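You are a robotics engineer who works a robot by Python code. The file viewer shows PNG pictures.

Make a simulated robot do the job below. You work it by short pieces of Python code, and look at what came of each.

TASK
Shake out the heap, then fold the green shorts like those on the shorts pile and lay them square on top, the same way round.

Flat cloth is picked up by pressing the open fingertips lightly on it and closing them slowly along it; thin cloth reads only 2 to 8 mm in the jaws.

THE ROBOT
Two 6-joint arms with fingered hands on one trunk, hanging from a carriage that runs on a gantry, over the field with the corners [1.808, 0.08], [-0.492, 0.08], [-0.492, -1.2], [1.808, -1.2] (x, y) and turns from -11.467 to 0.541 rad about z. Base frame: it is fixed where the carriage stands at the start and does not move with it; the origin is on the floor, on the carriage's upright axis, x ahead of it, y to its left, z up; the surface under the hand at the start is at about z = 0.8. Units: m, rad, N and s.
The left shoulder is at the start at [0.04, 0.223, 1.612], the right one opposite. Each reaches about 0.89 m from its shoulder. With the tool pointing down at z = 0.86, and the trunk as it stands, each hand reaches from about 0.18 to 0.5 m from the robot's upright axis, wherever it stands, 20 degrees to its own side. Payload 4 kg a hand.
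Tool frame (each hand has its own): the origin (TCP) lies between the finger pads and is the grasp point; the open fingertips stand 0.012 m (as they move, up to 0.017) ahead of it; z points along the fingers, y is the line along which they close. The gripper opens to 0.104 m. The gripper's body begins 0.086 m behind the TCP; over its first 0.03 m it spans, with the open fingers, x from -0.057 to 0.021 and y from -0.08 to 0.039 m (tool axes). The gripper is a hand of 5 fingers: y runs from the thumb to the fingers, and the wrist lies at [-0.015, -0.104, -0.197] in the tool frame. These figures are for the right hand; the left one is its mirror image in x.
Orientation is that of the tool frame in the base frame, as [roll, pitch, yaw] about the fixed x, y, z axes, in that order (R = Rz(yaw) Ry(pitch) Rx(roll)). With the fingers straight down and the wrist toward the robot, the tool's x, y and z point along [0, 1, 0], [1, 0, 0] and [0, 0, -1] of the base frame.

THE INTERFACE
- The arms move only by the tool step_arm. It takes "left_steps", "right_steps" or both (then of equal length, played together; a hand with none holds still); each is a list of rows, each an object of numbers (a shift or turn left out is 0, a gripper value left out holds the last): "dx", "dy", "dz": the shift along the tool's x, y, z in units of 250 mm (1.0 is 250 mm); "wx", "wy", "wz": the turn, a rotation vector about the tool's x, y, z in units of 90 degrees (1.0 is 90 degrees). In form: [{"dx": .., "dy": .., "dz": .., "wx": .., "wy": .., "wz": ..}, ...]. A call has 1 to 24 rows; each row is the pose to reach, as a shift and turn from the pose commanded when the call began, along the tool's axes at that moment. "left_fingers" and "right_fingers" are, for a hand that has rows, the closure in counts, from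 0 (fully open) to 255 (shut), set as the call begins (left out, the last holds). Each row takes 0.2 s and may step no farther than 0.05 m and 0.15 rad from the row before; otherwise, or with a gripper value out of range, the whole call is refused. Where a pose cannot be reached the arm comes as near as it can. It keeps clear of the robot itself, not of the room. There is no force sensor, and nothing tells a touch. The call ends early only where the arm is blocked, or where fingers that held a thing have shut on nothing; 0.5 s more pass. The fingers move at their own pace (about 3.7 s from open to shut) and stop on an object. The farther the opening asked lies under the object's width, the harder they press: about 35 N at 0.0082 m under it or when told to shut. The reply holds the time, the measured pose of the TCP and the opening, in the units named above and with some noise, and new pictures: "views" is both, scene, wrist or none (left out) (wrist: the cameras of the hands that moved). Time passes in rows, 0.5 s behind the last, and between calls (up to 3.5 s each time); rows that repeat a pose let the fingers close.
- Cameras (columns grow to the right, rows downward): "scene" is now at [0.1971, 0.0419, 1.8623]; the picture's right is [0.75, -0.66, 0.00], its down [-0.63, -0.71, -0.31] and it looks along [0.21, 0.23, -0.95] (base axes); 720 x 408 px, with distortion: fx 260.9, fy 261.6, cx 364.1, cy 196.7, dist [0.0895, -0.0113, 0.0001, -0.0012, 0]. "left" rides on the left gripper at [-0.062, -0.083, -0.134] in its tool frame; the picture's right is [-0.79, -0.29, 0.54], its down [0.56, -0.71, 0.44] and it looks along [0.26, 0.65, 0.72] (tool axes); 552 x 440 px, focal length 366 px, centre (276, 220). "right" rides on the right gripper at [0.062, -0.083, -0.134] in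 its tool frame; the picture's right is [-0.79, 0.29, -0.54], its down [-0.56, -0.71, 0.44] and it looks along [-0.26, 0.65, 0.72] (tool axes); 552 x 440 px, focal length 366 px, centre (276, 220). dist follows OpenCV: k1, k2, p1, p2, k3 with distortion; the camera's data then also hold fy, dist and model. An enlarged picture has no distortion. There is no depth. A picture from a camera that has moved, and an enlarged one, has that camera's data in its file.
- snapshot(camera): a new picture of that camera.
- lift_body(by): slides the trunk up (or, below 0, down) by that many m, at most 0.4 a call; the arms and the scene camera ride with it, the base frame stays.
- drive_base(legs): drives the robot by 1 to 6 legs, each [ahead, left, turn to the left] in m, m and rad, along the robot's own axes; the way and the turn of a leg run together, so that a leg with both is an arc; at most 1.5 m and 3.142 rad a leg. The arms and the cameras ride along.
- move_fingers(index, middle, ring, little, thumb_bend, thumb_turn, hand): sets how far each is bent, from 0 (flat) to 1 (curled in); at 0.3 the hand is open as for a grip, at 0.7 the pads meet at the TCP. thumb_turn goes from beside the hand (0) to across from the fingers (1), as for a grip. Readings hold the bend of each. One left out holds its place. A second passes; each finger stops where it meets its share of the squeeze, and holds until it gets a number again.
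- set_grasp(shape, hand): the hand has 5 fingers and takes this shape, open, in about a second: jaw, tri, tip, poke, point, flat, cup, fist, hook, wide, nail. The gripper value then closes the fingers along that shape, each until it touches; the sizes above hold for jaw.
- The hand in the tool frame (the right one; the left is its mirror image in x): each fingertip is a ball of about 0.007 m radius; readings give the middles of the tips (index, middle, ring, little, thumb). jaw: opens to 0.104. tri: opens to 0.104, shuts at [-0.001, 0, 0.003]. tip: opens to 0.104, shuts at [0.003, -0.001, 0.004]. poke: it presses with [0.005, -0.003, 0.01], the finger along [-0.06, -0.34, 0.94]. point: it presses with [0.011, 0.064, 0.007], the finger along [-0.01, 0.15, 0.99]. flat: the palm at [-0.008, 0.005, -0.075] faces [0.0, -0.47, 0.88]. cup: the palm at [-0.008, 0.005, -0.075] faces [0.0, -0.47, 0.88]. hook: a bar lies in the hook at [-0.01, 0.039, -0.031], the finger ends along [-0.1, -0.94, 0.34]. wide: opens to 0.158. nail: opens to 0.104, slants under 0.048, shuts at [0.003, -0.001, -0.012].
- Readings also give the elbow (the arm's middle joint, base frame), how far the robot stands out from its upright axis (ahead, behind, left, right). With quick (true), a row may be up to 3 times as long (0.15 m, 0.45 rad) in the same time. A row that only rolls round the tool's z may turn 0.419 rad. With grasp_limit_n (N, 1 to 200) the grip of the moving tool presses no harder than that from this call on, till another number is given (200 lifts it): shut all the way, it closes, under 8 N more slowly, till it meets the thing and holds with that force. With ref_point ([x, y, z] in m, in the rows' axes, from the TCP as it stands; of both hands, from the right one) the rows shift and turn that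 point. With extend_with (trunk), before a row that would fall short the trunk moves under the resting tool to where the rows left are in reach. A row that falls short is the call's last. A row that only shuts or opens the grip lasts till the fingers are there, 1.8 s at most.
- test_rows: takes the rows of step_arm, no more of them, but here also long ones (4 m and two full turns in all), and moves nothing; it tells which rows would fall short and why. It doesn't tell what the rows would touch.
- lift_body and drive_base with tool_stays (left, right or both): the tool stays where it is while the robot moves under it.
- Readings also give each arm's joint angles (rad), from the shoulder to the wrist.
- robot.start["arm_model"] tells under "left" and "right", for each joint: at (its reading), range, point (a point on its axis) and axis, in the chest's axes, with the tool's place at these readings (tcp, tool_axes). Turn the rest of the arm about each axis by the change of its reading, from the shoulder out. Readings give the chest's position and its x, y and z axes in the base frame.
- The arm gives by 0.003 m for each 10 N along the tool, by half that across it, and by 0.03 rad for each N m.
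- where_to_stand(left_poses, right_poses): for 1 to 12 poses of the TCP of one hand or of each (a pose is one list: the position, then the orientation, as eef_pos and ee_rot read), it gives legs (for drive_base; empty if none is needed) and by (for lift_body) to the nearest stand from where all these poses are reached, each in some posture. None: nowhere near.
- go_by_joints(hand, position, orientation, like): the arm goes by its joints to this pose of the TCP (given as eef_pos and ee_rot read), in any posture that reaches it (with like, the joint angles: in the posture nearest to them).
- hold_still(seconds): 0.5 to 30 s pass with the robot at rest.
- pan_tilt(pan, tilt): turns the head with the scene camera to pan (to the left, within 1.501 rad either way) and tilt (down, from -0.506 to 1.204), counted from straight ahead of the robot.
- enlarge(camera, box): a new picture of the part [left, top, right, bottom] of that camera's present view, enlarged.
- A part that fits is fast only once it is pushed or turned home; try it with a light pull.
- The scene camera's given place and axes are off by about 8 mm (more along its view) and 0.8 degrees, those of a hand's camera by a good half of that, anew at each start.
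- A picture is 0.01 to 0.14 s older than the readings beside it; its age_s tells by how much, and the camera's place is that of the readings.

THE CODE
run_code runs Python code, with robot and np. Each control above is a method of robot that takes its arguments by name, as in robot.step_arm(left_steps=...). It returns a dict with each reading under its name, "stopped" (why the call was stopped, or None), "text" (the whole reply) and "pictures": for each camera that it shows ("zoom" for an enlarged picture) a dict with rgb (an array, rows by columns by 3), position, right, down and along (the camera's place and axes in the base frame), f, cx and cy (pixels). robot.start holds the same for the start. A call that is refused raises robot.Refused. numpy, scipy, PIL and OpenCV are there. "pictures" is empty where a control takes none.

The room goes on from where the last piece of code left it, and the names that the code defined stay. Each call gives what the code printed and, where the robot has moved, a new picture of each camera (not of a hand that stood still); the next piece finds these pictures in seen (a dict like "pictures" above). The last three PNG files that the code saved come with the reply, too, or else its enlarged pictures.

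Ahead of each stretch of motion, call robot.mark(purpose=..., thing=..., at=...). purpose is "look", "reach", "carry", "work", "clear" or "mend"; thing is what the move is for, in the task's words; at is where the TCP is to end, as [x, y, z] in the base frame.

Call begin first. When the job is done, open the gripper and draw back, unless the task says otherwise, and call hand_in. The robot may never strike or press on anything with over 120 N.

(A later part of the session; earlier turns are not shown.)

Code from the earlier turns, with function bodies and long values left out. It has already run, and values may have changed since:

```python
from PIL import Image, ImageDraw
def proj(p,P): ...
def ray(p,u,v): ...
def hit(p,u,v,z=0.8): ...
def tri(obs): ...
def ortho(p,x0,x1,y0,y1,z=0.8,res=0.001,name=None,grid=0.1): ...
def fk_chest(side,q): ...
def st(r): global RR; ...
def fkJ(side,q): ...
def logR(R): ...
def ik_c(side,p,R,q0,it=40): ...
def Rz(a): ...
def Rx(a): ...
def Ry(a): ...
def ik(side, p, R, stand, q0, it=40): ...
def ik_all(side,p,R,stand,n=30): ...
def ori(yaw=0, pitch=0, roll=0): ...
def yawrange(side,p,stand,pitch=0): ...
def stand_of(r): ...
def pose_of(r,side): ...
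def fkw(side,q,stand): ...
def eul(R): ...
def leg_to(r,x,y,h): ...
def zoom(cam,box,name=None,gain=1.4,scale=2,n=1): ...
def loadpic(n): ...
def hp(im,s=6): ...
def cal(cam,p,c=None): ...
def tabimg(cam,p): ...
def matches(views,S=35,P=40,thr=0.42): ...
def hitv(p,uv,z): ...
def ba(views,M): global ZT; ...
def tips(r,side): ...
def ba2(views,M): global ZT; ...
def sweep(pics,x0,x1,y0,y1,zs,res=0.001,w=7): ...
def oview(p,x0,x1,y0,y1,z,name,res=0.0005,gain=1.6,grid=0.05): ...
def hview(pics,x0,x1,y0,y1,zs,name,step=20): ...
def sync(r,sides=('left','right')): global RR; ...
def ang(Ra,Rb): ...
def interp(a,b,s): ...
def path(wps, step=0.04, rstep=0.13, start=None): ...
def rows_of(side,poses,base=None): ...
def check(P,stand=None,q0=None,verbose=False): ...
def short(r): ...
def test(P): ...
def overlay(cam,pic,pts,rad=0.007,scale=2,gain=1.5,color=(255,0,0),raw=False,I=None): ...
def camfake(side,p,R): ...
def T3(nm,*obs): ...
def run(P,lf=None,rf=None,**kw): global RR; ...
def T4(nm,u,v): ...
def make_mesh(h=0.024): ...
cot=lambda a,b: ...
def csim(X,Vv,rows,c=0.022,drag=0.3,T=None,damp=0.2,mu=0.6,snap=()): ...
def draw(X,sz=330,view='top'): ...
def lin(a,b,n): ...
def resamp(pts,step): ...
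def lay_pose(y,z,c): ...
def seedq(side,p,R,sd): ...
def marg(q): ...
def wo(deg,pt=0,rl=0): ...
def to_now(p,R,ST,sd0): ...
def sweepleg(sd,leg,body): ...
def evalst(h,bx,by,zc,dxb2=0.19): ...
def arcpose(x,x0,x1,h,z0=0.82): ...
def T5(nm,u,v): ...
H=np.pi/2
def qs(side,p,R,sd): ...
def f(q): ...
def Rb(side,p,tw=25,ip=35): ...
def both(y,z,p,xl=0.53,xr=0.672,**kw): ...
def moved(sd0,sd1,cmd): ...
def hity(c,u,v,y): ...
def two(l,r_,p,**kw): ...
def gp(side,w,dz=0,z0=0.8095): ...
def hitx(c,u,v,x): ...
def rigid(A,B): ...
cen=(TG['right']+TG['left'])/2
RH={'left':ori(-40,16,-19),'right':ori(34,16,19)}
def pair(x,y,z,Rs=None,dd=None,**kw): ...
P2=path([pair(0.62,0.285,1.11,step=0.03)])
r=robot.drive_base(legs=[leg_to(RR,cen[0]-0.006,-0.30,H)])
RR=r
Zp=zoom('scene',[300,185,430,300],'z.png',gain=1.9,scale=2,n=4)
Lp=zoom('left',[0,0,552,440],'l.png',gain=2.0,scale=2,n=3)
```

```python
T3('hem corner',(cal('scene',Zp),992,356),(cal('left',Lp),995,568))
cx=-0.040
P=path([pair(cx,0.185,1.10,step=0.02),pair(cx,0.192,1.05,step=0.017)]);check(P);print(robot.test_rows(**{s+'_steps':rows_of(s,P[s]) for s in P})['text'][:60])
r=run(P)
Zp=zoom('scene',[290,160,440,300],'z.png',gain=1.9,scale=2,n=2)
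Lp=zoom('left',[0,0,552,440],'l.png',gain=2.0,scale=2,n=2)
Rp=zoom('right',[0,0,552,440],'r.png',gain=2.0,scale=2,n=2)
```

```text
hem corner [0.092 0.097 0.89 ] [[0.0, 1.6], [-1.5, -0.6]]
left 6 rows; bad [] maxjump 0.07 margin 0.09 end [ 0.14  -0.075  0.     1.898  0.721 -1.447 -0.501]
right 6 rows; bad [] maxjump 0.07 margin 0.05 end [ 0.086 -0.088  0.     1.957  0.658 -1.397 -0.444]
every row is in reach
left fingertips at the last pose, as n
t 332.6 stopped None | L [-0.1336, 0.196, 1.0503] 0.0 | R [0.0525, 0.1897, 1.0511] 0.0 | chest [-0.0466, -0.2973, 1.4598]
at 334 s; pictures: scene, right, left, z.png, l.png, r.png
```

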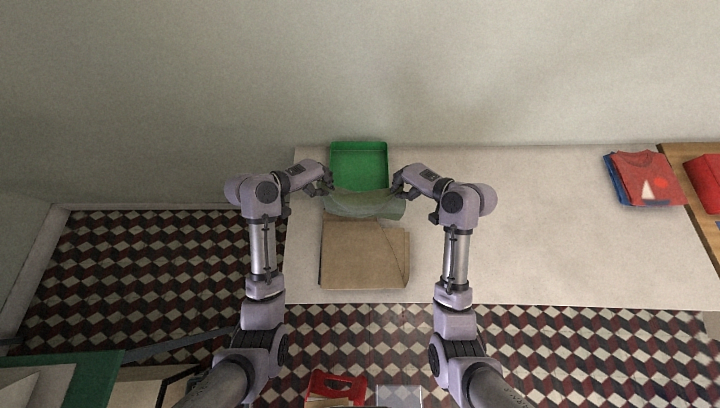

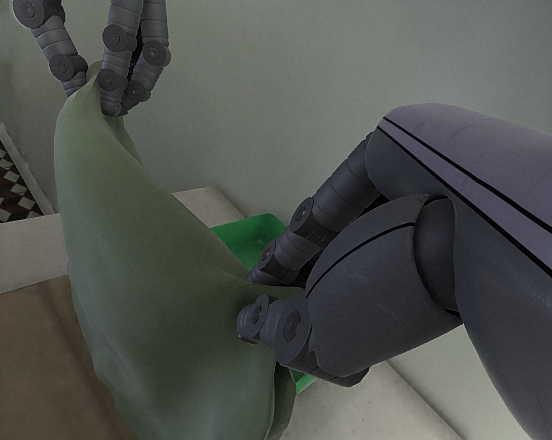

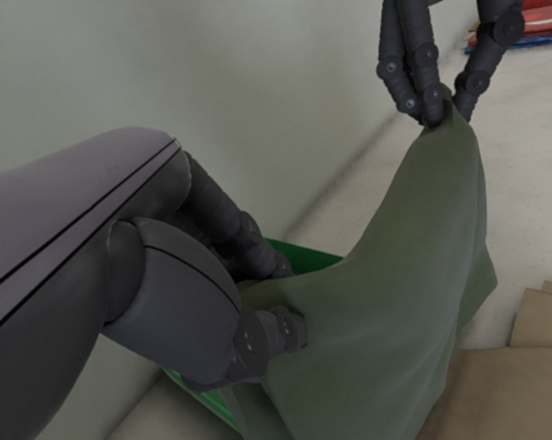

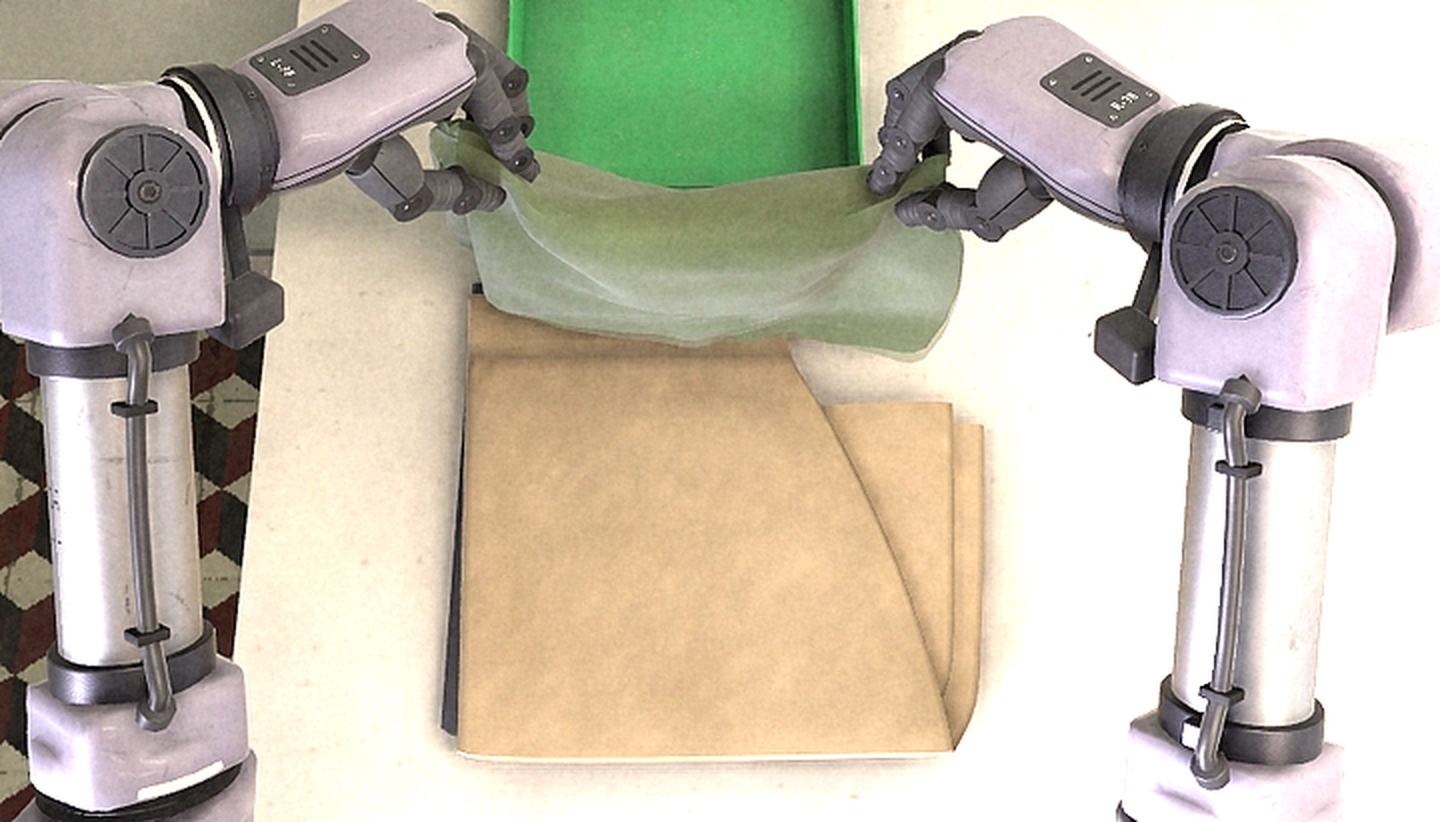

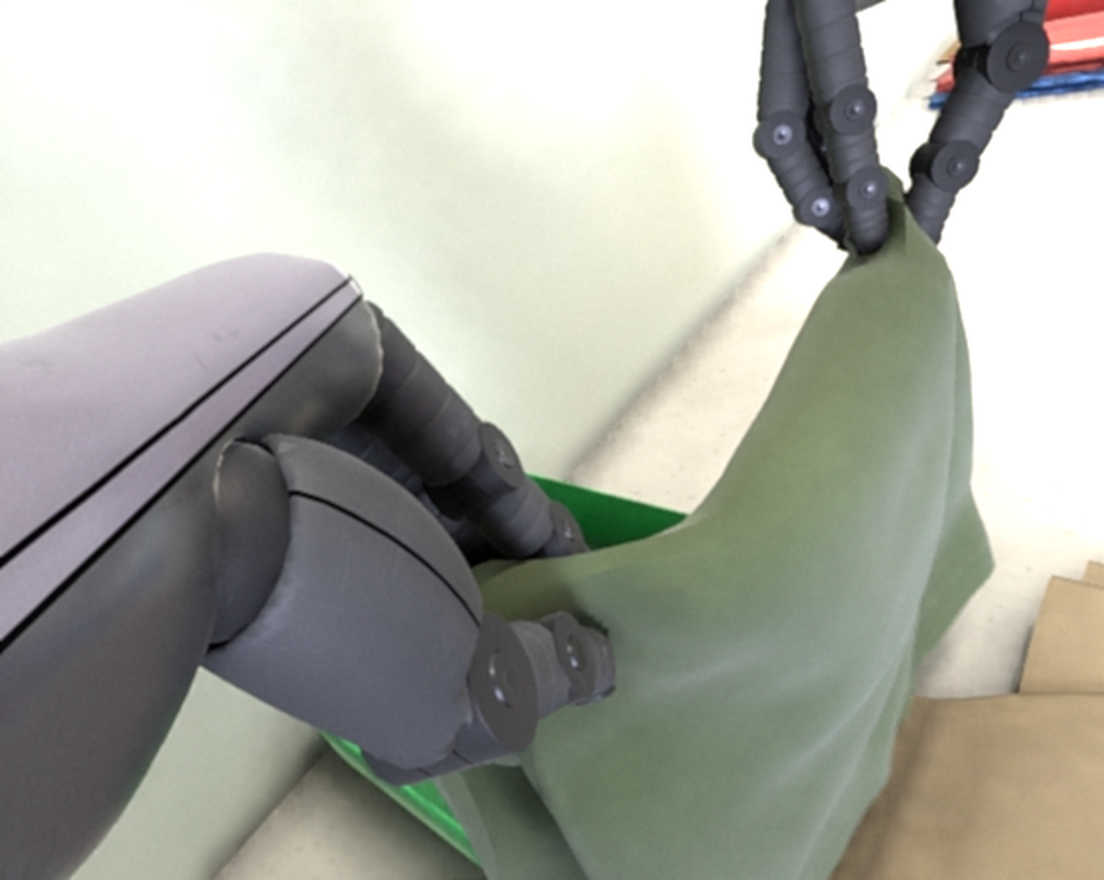

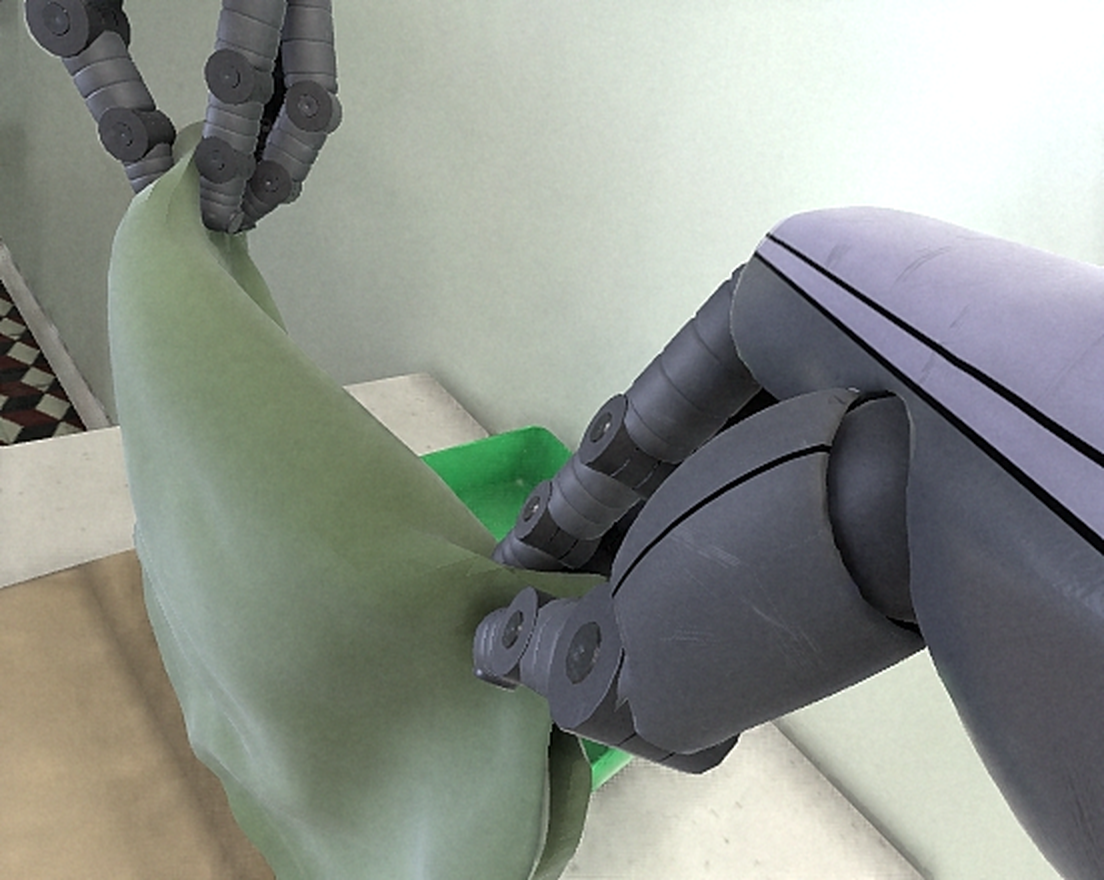

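```python
Zp=zoom('scene',[310,170,430,238],None,n=3)
Lp=zoom('left',[400,200,552,322],'l.png',gain=2.2,scale=2,n=2)
Lf=robot.snapshot(camera='left')['pictures']['left']
cl=cal('left',Lf)
pts=np.array([hit(cl,993/2,570/2,z) for z in np.arange(0.82,0.94,0.02)]);print(pts)
overlay('scene',Zp,pts,rad=0.002,scale=2,gain=1.9).save('z.png')
```

```text
[[0.103 0.162 0.82 ]
 [0.086 0.158 0.84 ]
 [0.069 0.154 0.86 ]
 [0.052 0.15  0.88 ]
 [0.034 0.146 0.9  ]
 [0.017 0.142 0.92 ]]
at 334 s; pictures: l.png, z.png
```

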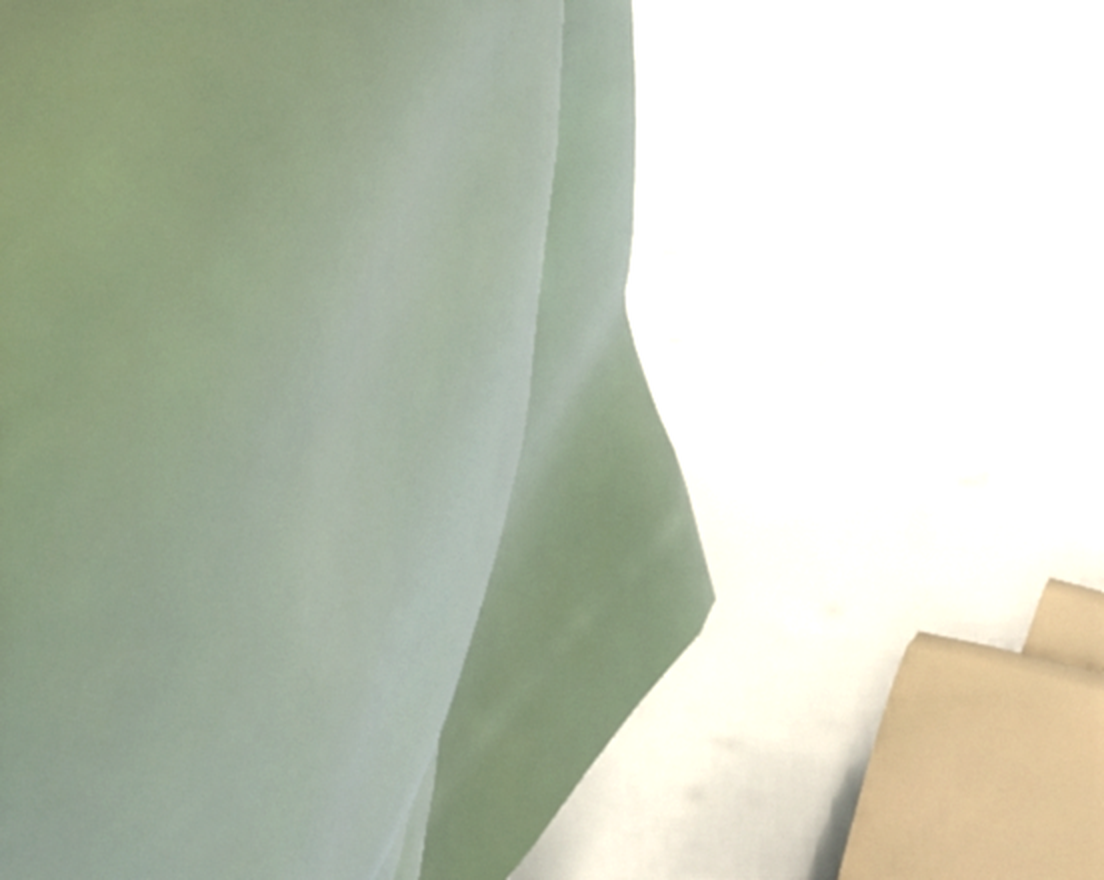

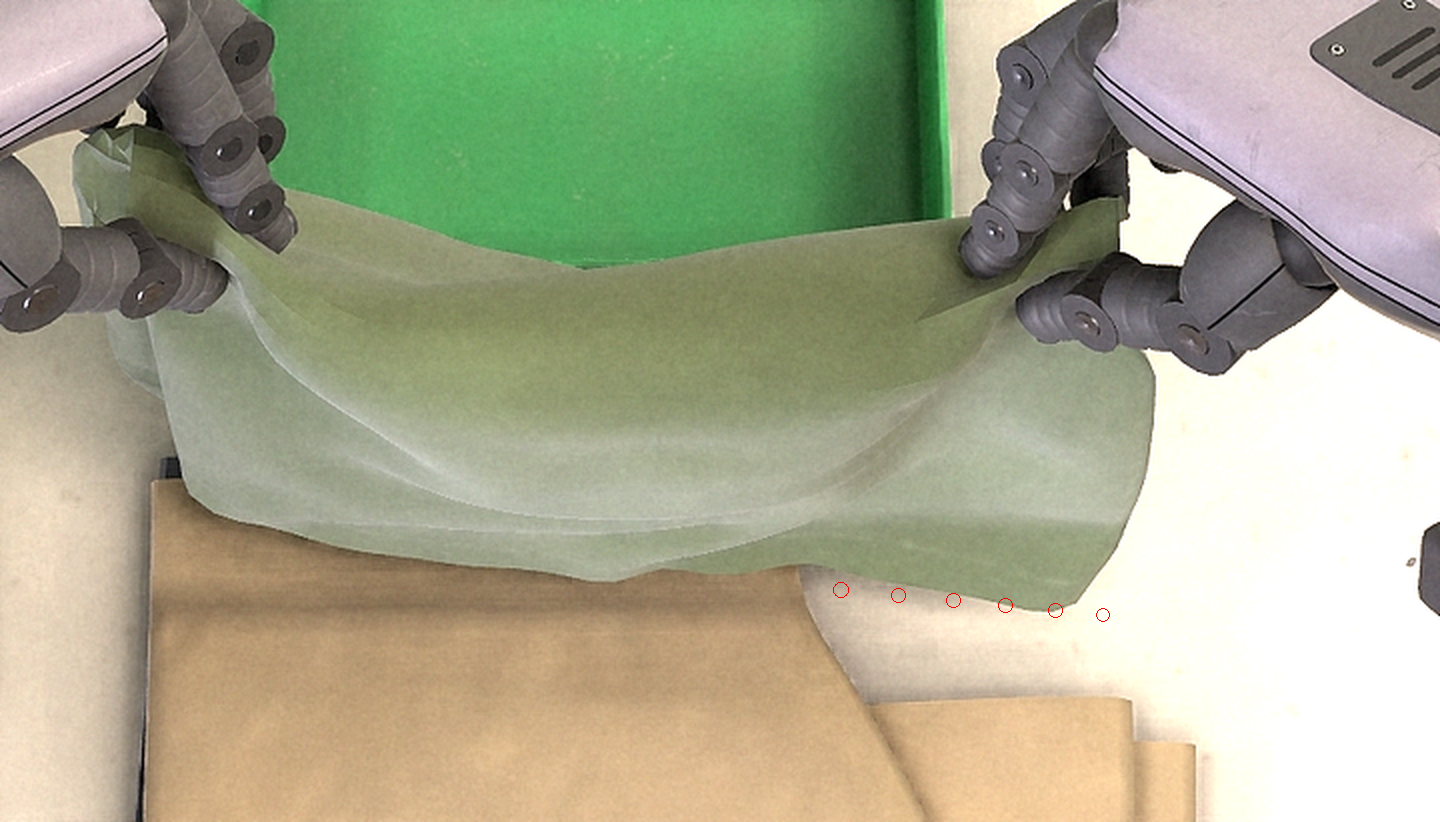

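```python
P=path([pair(cx,0.165,1.048,step=0.015),pair(cx,0.10,1.005,step=0.02),pair(cx,0.06,0.968,step=0.02)]);check(P);print(robot.test_rows(**{s+'_steps':rows_of(s,P[s]) for s in P})['text'][:60])
r=run(P)
Zp=zoom('scene',[300,180,430,300],'z.png',gain=1.9,scale=2,n=2)
Lp=zoom('left',[0,0,552,440],'l.png',gain=2.0,scale=2,n=2)
Rp=zoom('right',[0,0,552,440],'r.png',gain=2.0,scale=2,n=2)
```

```text
left 9 rows; bad [] maxjump 0.05 margin 0.10 end [-0.269 -0.087  0.     2.062  0.762 -1.291 -0.695]
right 9 rows; bad [] maxjump 0.05 margin 0.09 end [-0.326 -0.087  0.     2.103  0.728 -1.212 -0.644]
every row is in reach
left fingertips at the last pose, as n
t 336.6 stopped None | L [-0.1342, 0.064, 0.9686] 0.0 | R [0.0523, 0.0572, 0.9688] 0.0 | chest [-0.0468, -0.2972, 1.4598]
at 337 s; pictures: scene, right, left, z.png, l.png, r.png
```

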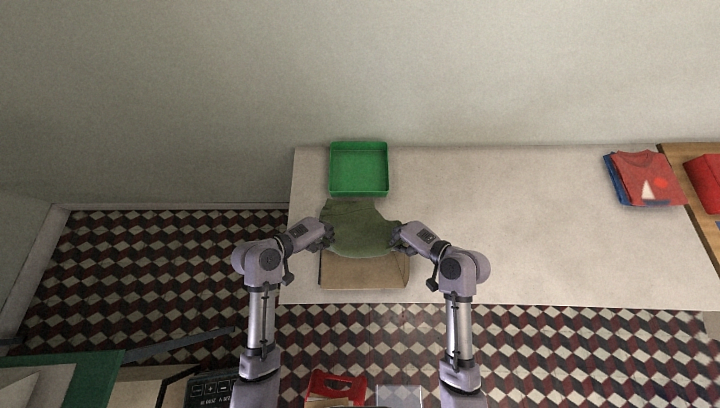

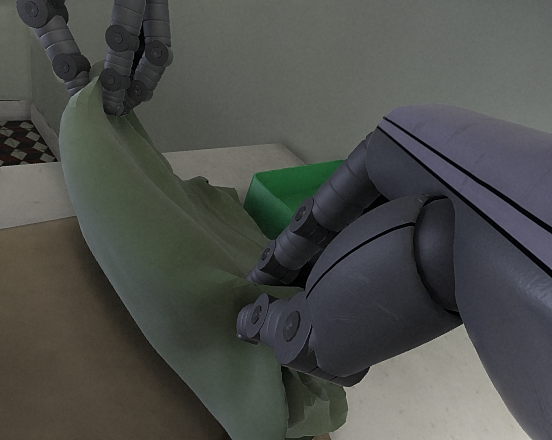

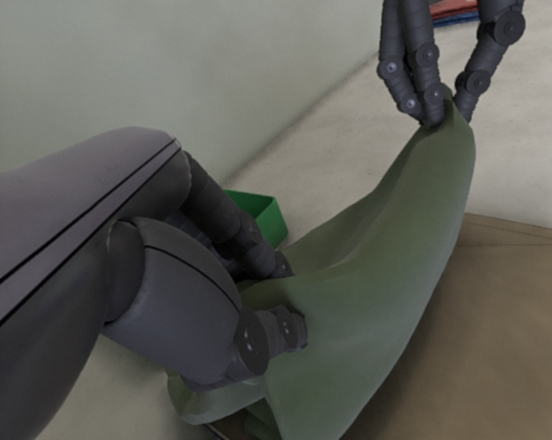

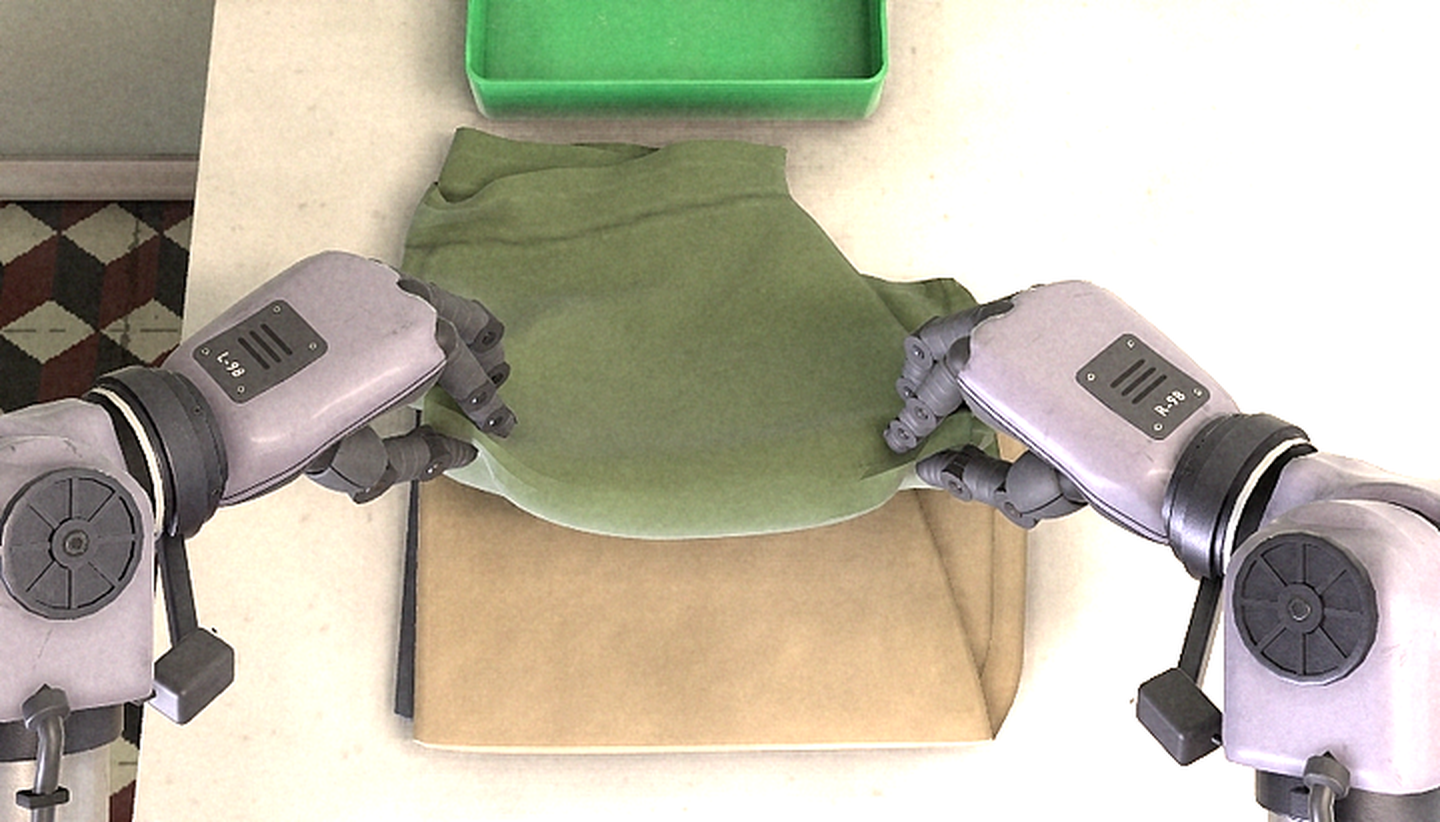

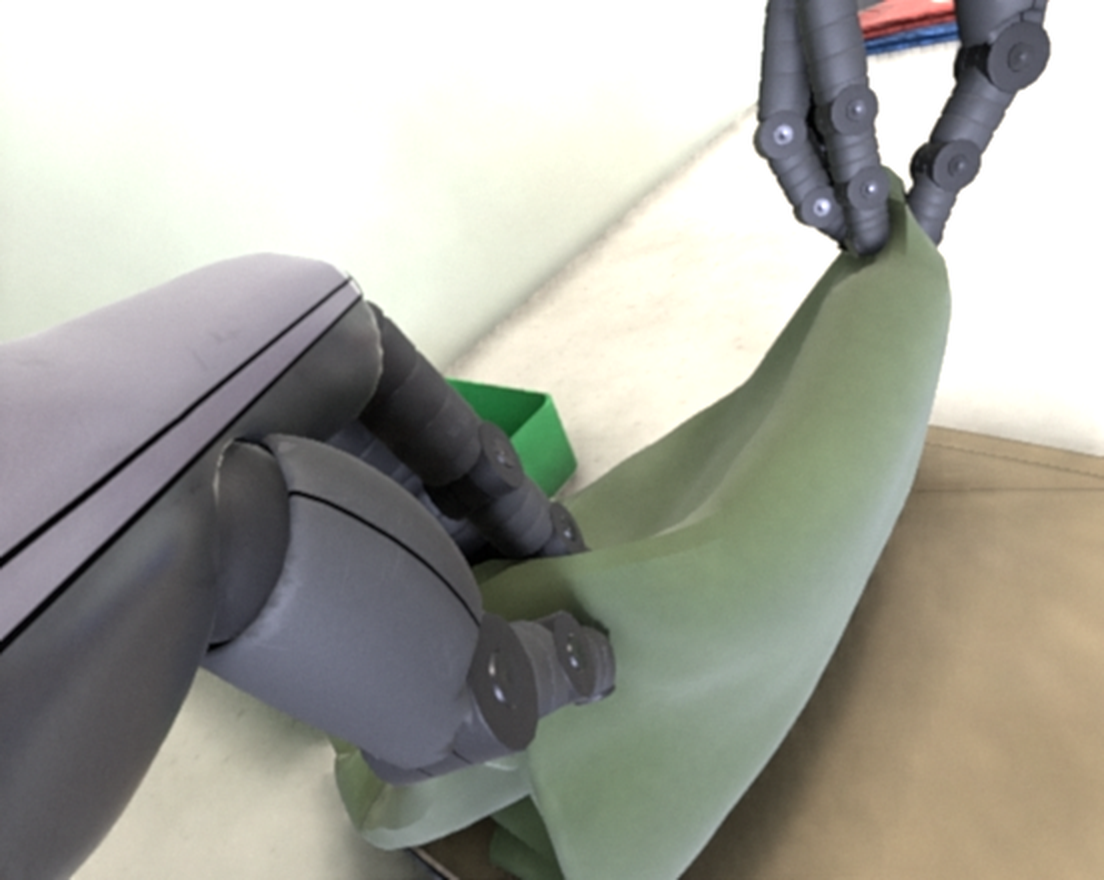

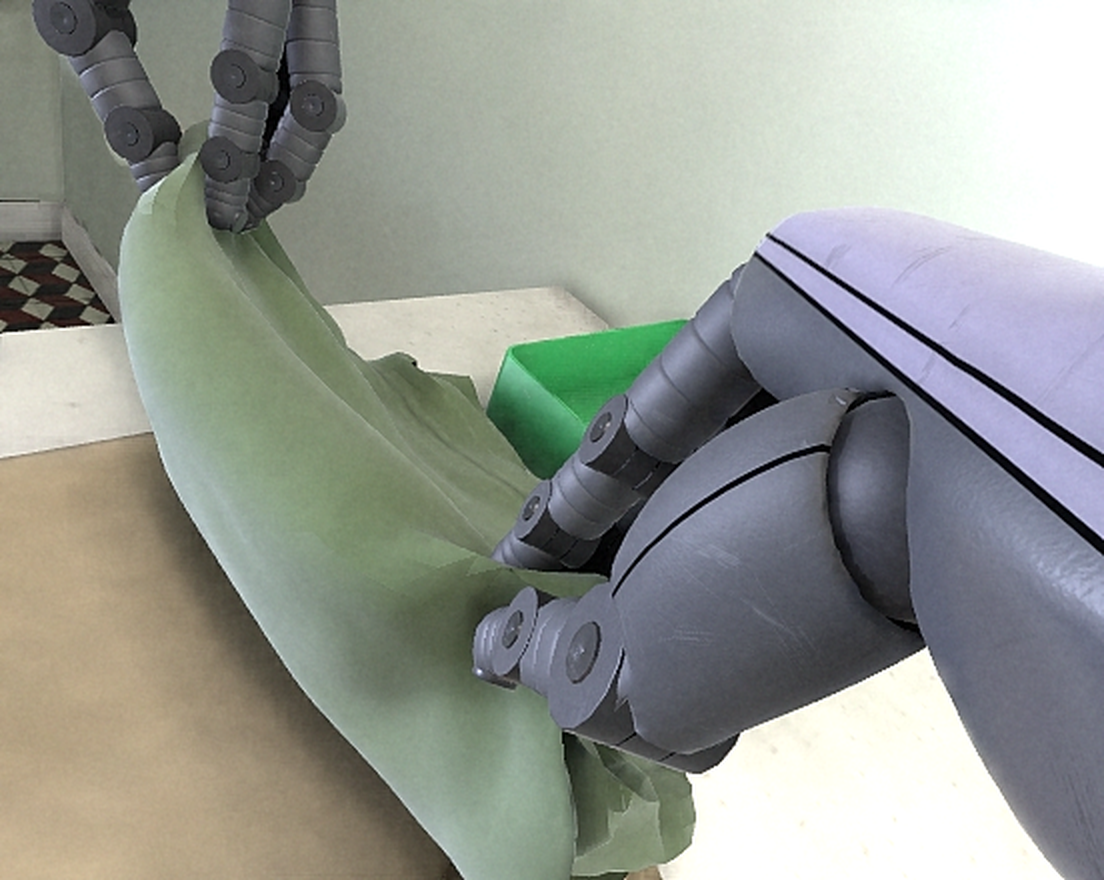

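```python
oview(cal('scene',Zp),-0.25,0.2,-0.13,0.28,0.83,'o0.png',res=0.0005,gain=1.9)
RM={'left':ori(-40,15,-16),'right':ori(33,15,15)}
P=path([pair(cx,-0.012,0.895,RM,step=0.02)]);check(P);print(robot.test_rows(**{s+'_steps':rows_of(s,P[s]) for s in P})['text'][:60])
r=run(P)
Zp=zoom('scene',[300,180,430,300],None,n=3)
oview(cal('scene',Zp),-0.25,0.2,-0.13,0.28,0.83,'o.png',res=0.0005,gain=1.9)
```

```text
left 6 rows; bad [] maxjump 0.04 margin 0.08 end [-0.462 -0.107  0.     1.988  0.787 -1.096 -0.925]
right 6 rows; bad [] maxjump 0.04 margin 0.07 end [-0.527 -0.12   0.     2.023  0.75  -0.986 -0.88 ]
every row is in reach
left fingertips at the last pose, as n
t 339.1 stopped None | L [-0.1349, -0.0075, 0.8958] 0.0 | R [0.0525, -0.0143, 0.895] 0.0 | chest [-0.0467, -0.2972, 1.4598]
at 339 s; pictures: scene, right, left, o0.png, o.png
```

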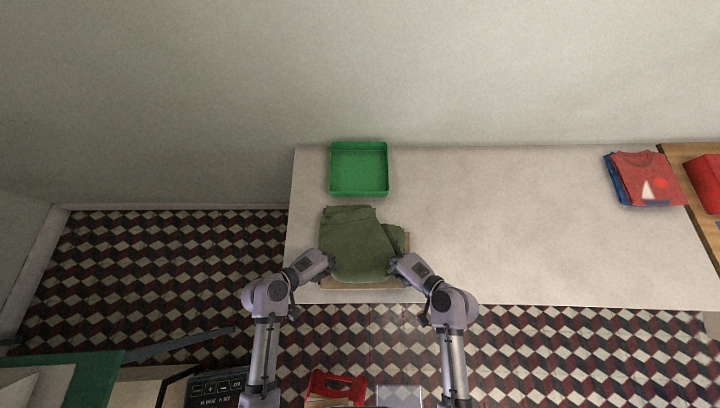

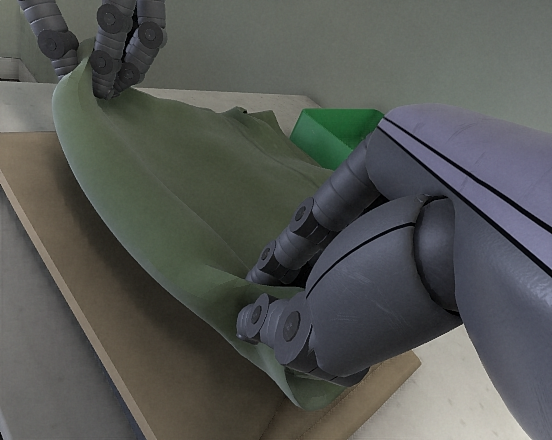

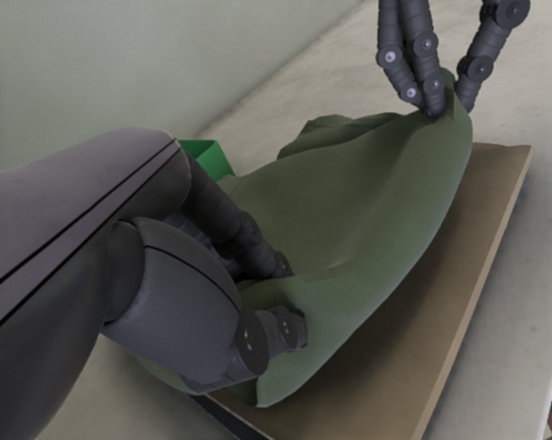

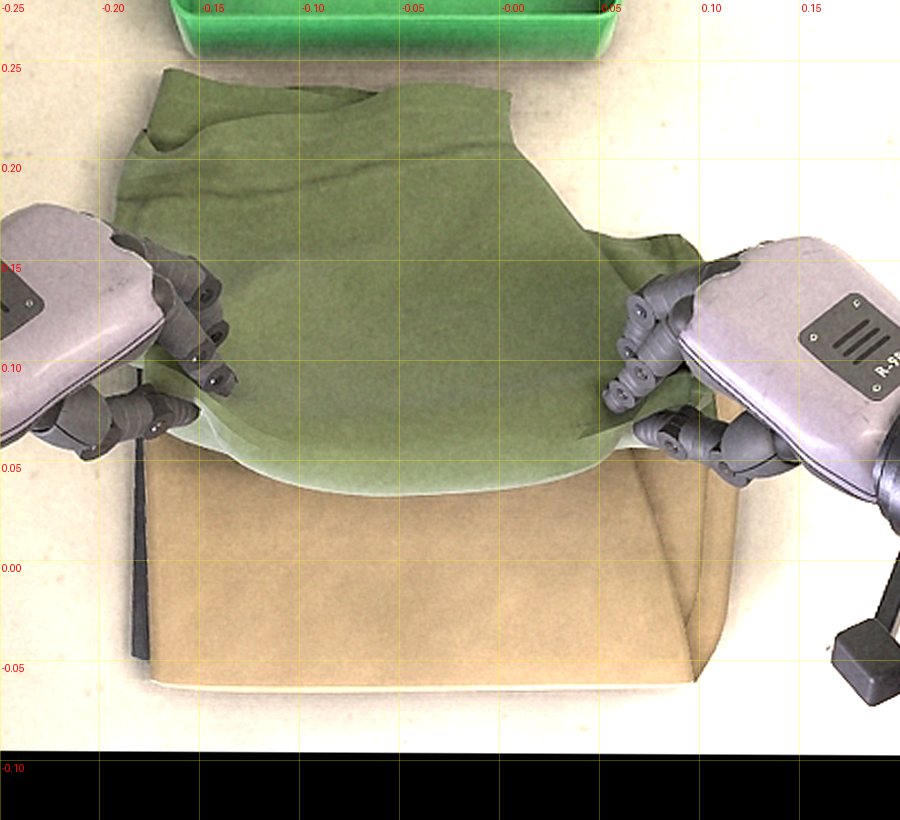

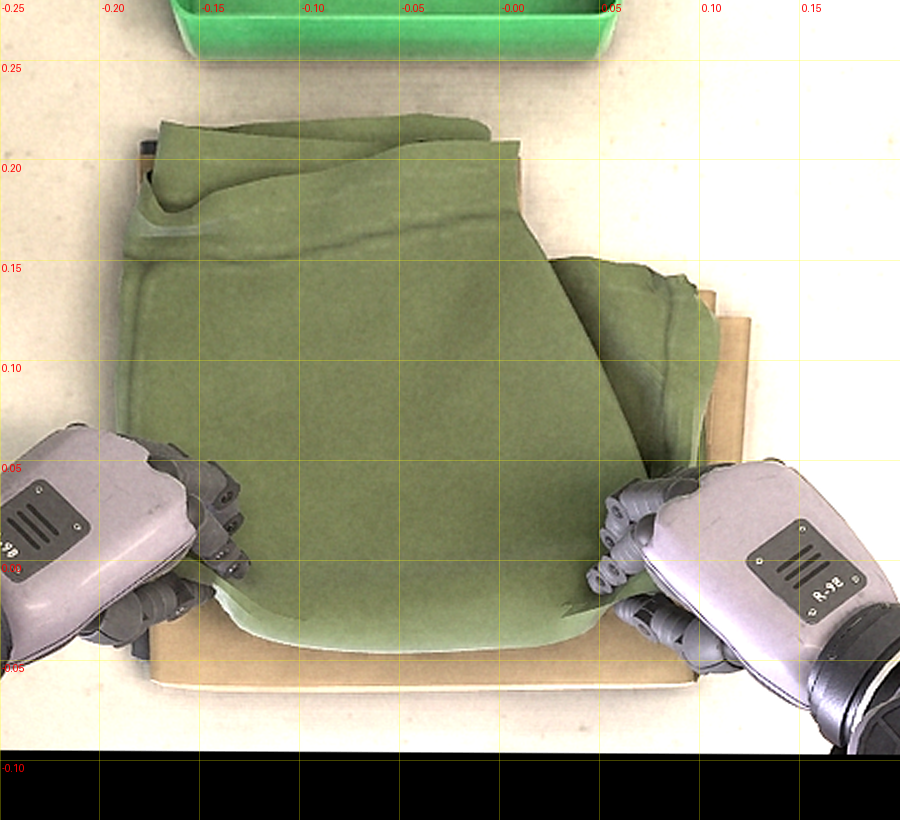

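```python
Zc=zoom('scene',[365,212,425,250],'z.png',gain=2.0,scale=1.6,n=4)
Zl=zoom('left',[265,85,425,213],'l.png',gain=2.4,scale=1.6,n=4)
Zr=zoom('right',[230,300,440,440],'r.png',gain=2.4,scale=1.6,n=4)
```

```text
at 339 s; pictures: z.png, l.png, r.png
```

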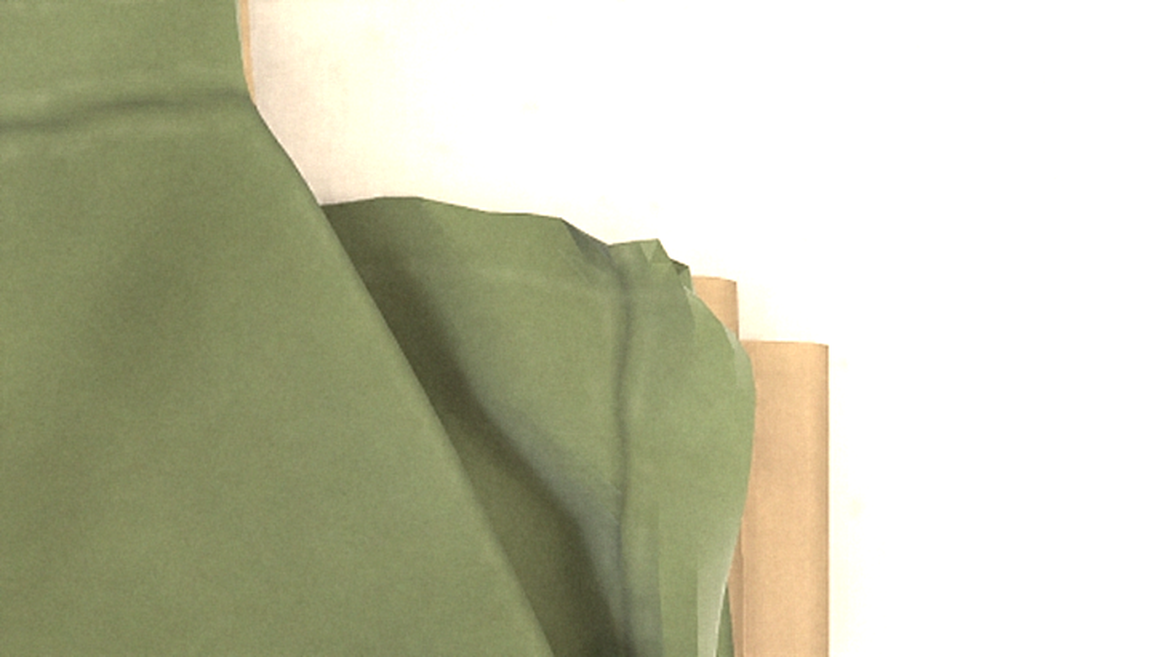

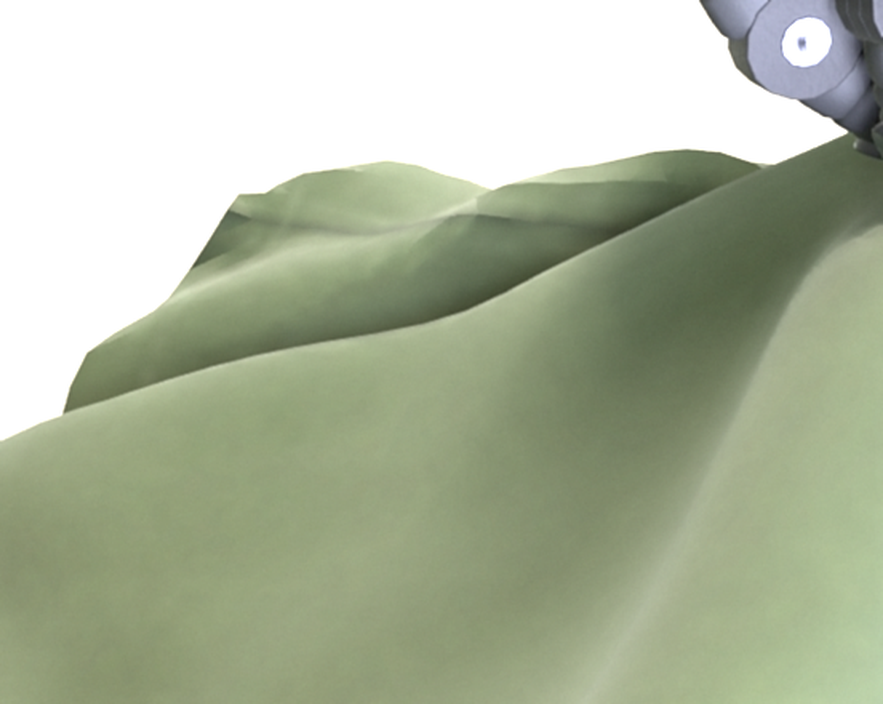

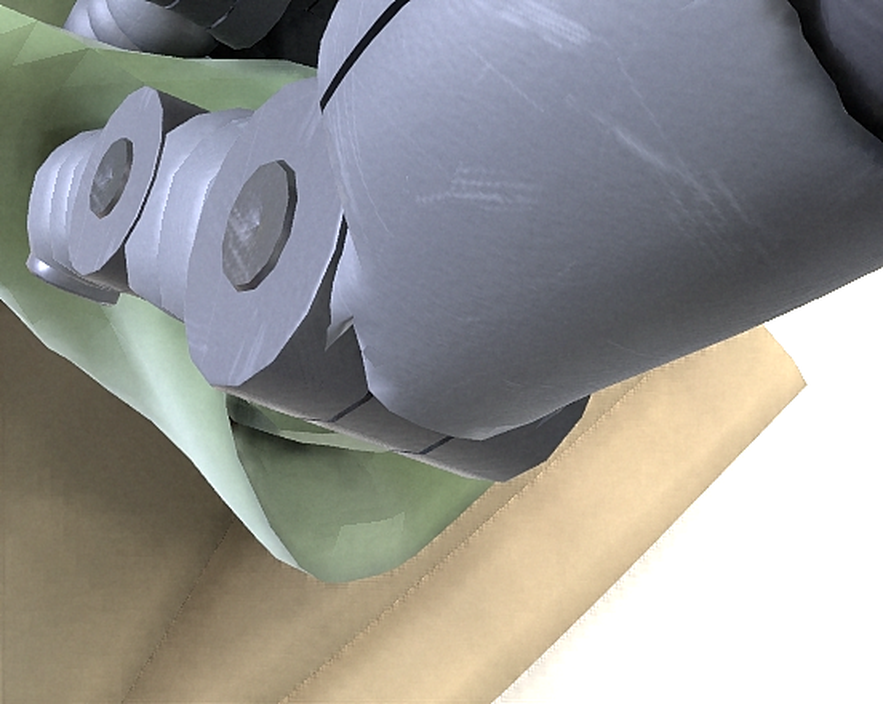

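```python
cs=cal('scene',Zc);cl=cal('left',Zl);k=2/1.6
T3('crest',(cs,415*k,197*k),(cl,88*k,352*k))
T3('seam end',(cs,657*k,240*k),(cl,238*k,196*k))
T3('seam valley',(cs,612*k,245*k),(cl,229*k,212*k))
T3('edge',(cs,745*k,355*k),(cl,385*k,162*k))
I=Image.fromarray(np.clip(Rp['rgb'].astype(float)*2.6,0,255).astype(np.uint8)).crop((240,340,380,440)).resize((1120,800),Image.LANCZOS);I.save('r.png')
I=Image.fromarray(np.clip(Lp['rgb'].astype(float)*3.2,0,255).astype(np.uint8)).crop((160,350,300,440)).resize((1120,720),Image.LANCZOS);I.save('l.png')
Zl3=zoom('left',[120,330,300,440],'l2.png',gain=3.0,scale=1.6,n=4)
```

```text
crest [0.041 0.144 0.857] [[0.6, 0.5], [-0.7, 0.3]]
seam end [0.087 0.135 0.862] [[-2.6, -3.1], [3.9, -1.0]]
seam valley [0.079 0.133 0.863] [[0.1, -0.1], [-0.0, 0.1]]
edge [0.104 0.113 0.859] [[-1.6, -2.3], [2.7, -0.6]]
at 339 s; pictures: r.png, l.png, l2.png
```

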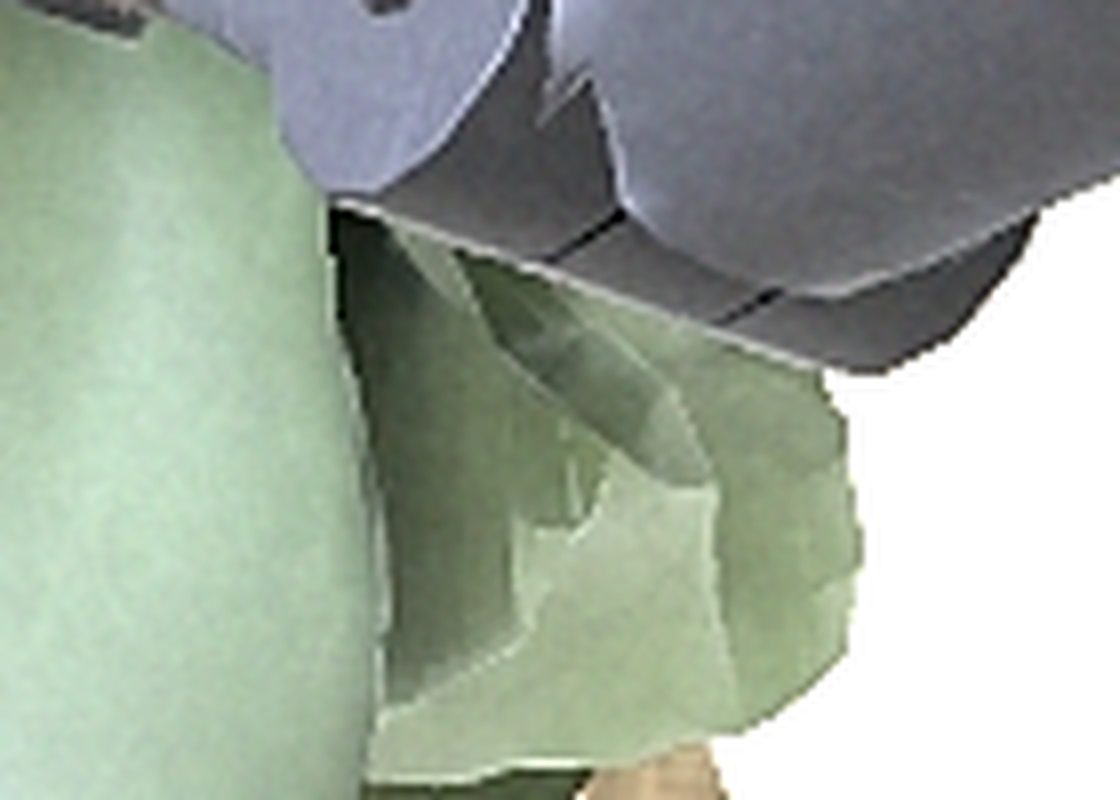

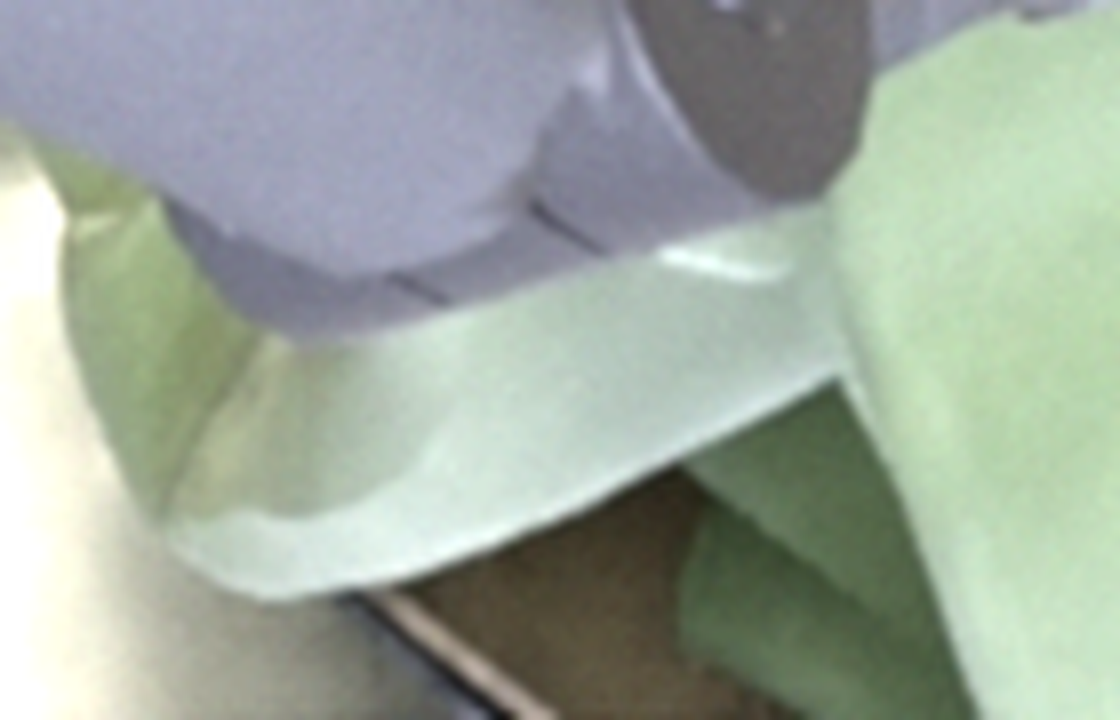

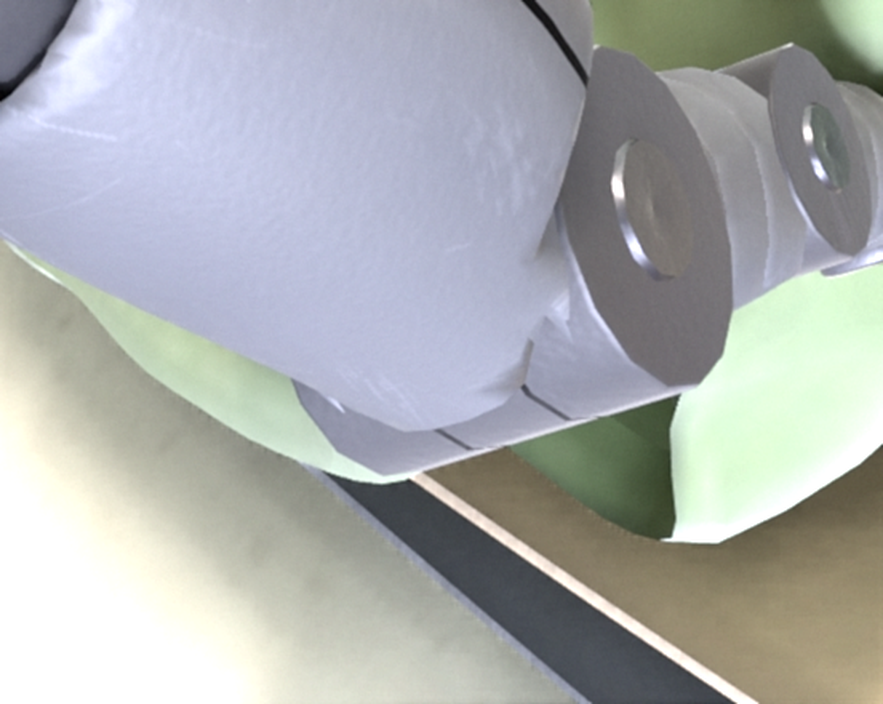

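```python
cl=cal('left',Lp)
for nm,(u,v) in {'bl corner':(685,650),'bl hem2':(705,510),'bl edge':(800,720),'tl edge far':(680,470),'tl edge near':(960,680),'tan edge':(365,597),'tan edge2':(550,715)}.items():
    print(nm,[hit(cl,160+u/8,350+v/8,z).round(3).tolist() for z in (0.826,0.84)])
cr=cal('right',Rp)
for nm,(u,v) in {'bl end':(575,795),'bl end2':(590,768),'tan far':(705,745),'tl end':(860,540),'tl':(740,735)}.items():
    print(nm,[hit(cr,240+u/8,340+v/8,z).round(3).tolist() for z in (0.818,0.835,0.86)])
```

```text
bl corner [[-0.169, 0.13, 0.826], [-0.171, 0.121, 0.84]]
bl hem2 [[-0.158, 0.137, 0.826], [-0.16, 0.128, 0.84]]
bl edge [[-0.168, 0.116, 0.826], [-0.169, 0.108, 0.84]]
tl edge far [[-0.157, 0.142, 0.826], [-0.159, 0.133, 0.84]]
tl edge near [[-0.157, 0.105, 0.826], [-0.16, 0.097, 0.84]]
tan edge [[-0.182, 0.164, 0.826], [-0.183, 0.153, 0.84]]
tan edge2 [[-0.18, 0.138, 0.826], [-0.181, 0.129, 0.84]]
bl end [[0.1, 0.126, 0.818], [0.101, 0.115, 0.835], [0.102, 0.099, 0.86]]
bl end2 [[0.1, 0.129, 0.818], [0.1, 0.118, 0.835], [0.101, 0.102, 0.86]]
tan far [[0.105, 0.141, 0.818], [0.105, 0.129, 0.835], [0.105, 0.112, 0.86]]
tl end [[0.102, 0.171, 0.818], [0.102, 0.157, 0.835], [0.103, 0.137, 0.86]]
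tl [[0.107, 0.145, 0.818], [0.107, 0.133, 0.835], [0.107, 0.115, 0.86]]
at 339 s; pictures: none, as the robot has not moved
```

```python
P=path([pair(cx,-0.04,0.905,RH,step=0.015),pair(cx,-0.03,0.945,RH,step=0.015),pair(cx,0.005,0.99,RH,step=0.02)]);q=check(P)
P2=path([pair(cx,0.06,1.06,RH,step=0.03),pair(cx,0.12,1.10,RH,step=0.03),pair(cx,0.20,1.10,RH,step=0.02)],start={s:P[s][-1] for s in P});check(P2,q0=q)
t=robot.test_rows(**{s+'_steps':rows_of(s,P[s]+P2[s]) for s in P})['text'];print(t[:400])
```

```text
left 8 rows; bad [] maxjump 0.04 margin 0.08 end [-0.431 -0.114  0.     2.249  0.749 -1.329 -0.699]
right 8 rows; bad [] maxjump 0.06 margin 0.08 end [-0.492 -0.108  0.     2.282  0.724 -1.24  -0.654]
left 10 rows; bad [] maxjump 0.07 margin 0.05 end [ 0.207 -0.086  0.     1.975  0.701 -1.556 -0.406]
right 10 rows; bad [] maxjump 0.08 margin 0.05 end [ 0.156 -0.097  0.     2.036  0.637 -1.514 -0.352]
every row is in reach
left fingertips at the last pose, as now bent (base frame): [[-0.126, 0.203, 1.1], [-0.136, 0.215, 1.094], [-0.149, 0.224, 1.092], [-0.167, 0.234, 1.098], [-0.143, 0.193, 1.095]]
right fingertips at the last pose, as now bent (base frame): [[0.045, 0.196, 1.099], [0.057, 0.207, 1.095], [0.072, 0.213, 1.093], [0.089, 0.224, 1.098], [0.059, 0.186, 1.094]]
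at 339 s; pictures: scene
```

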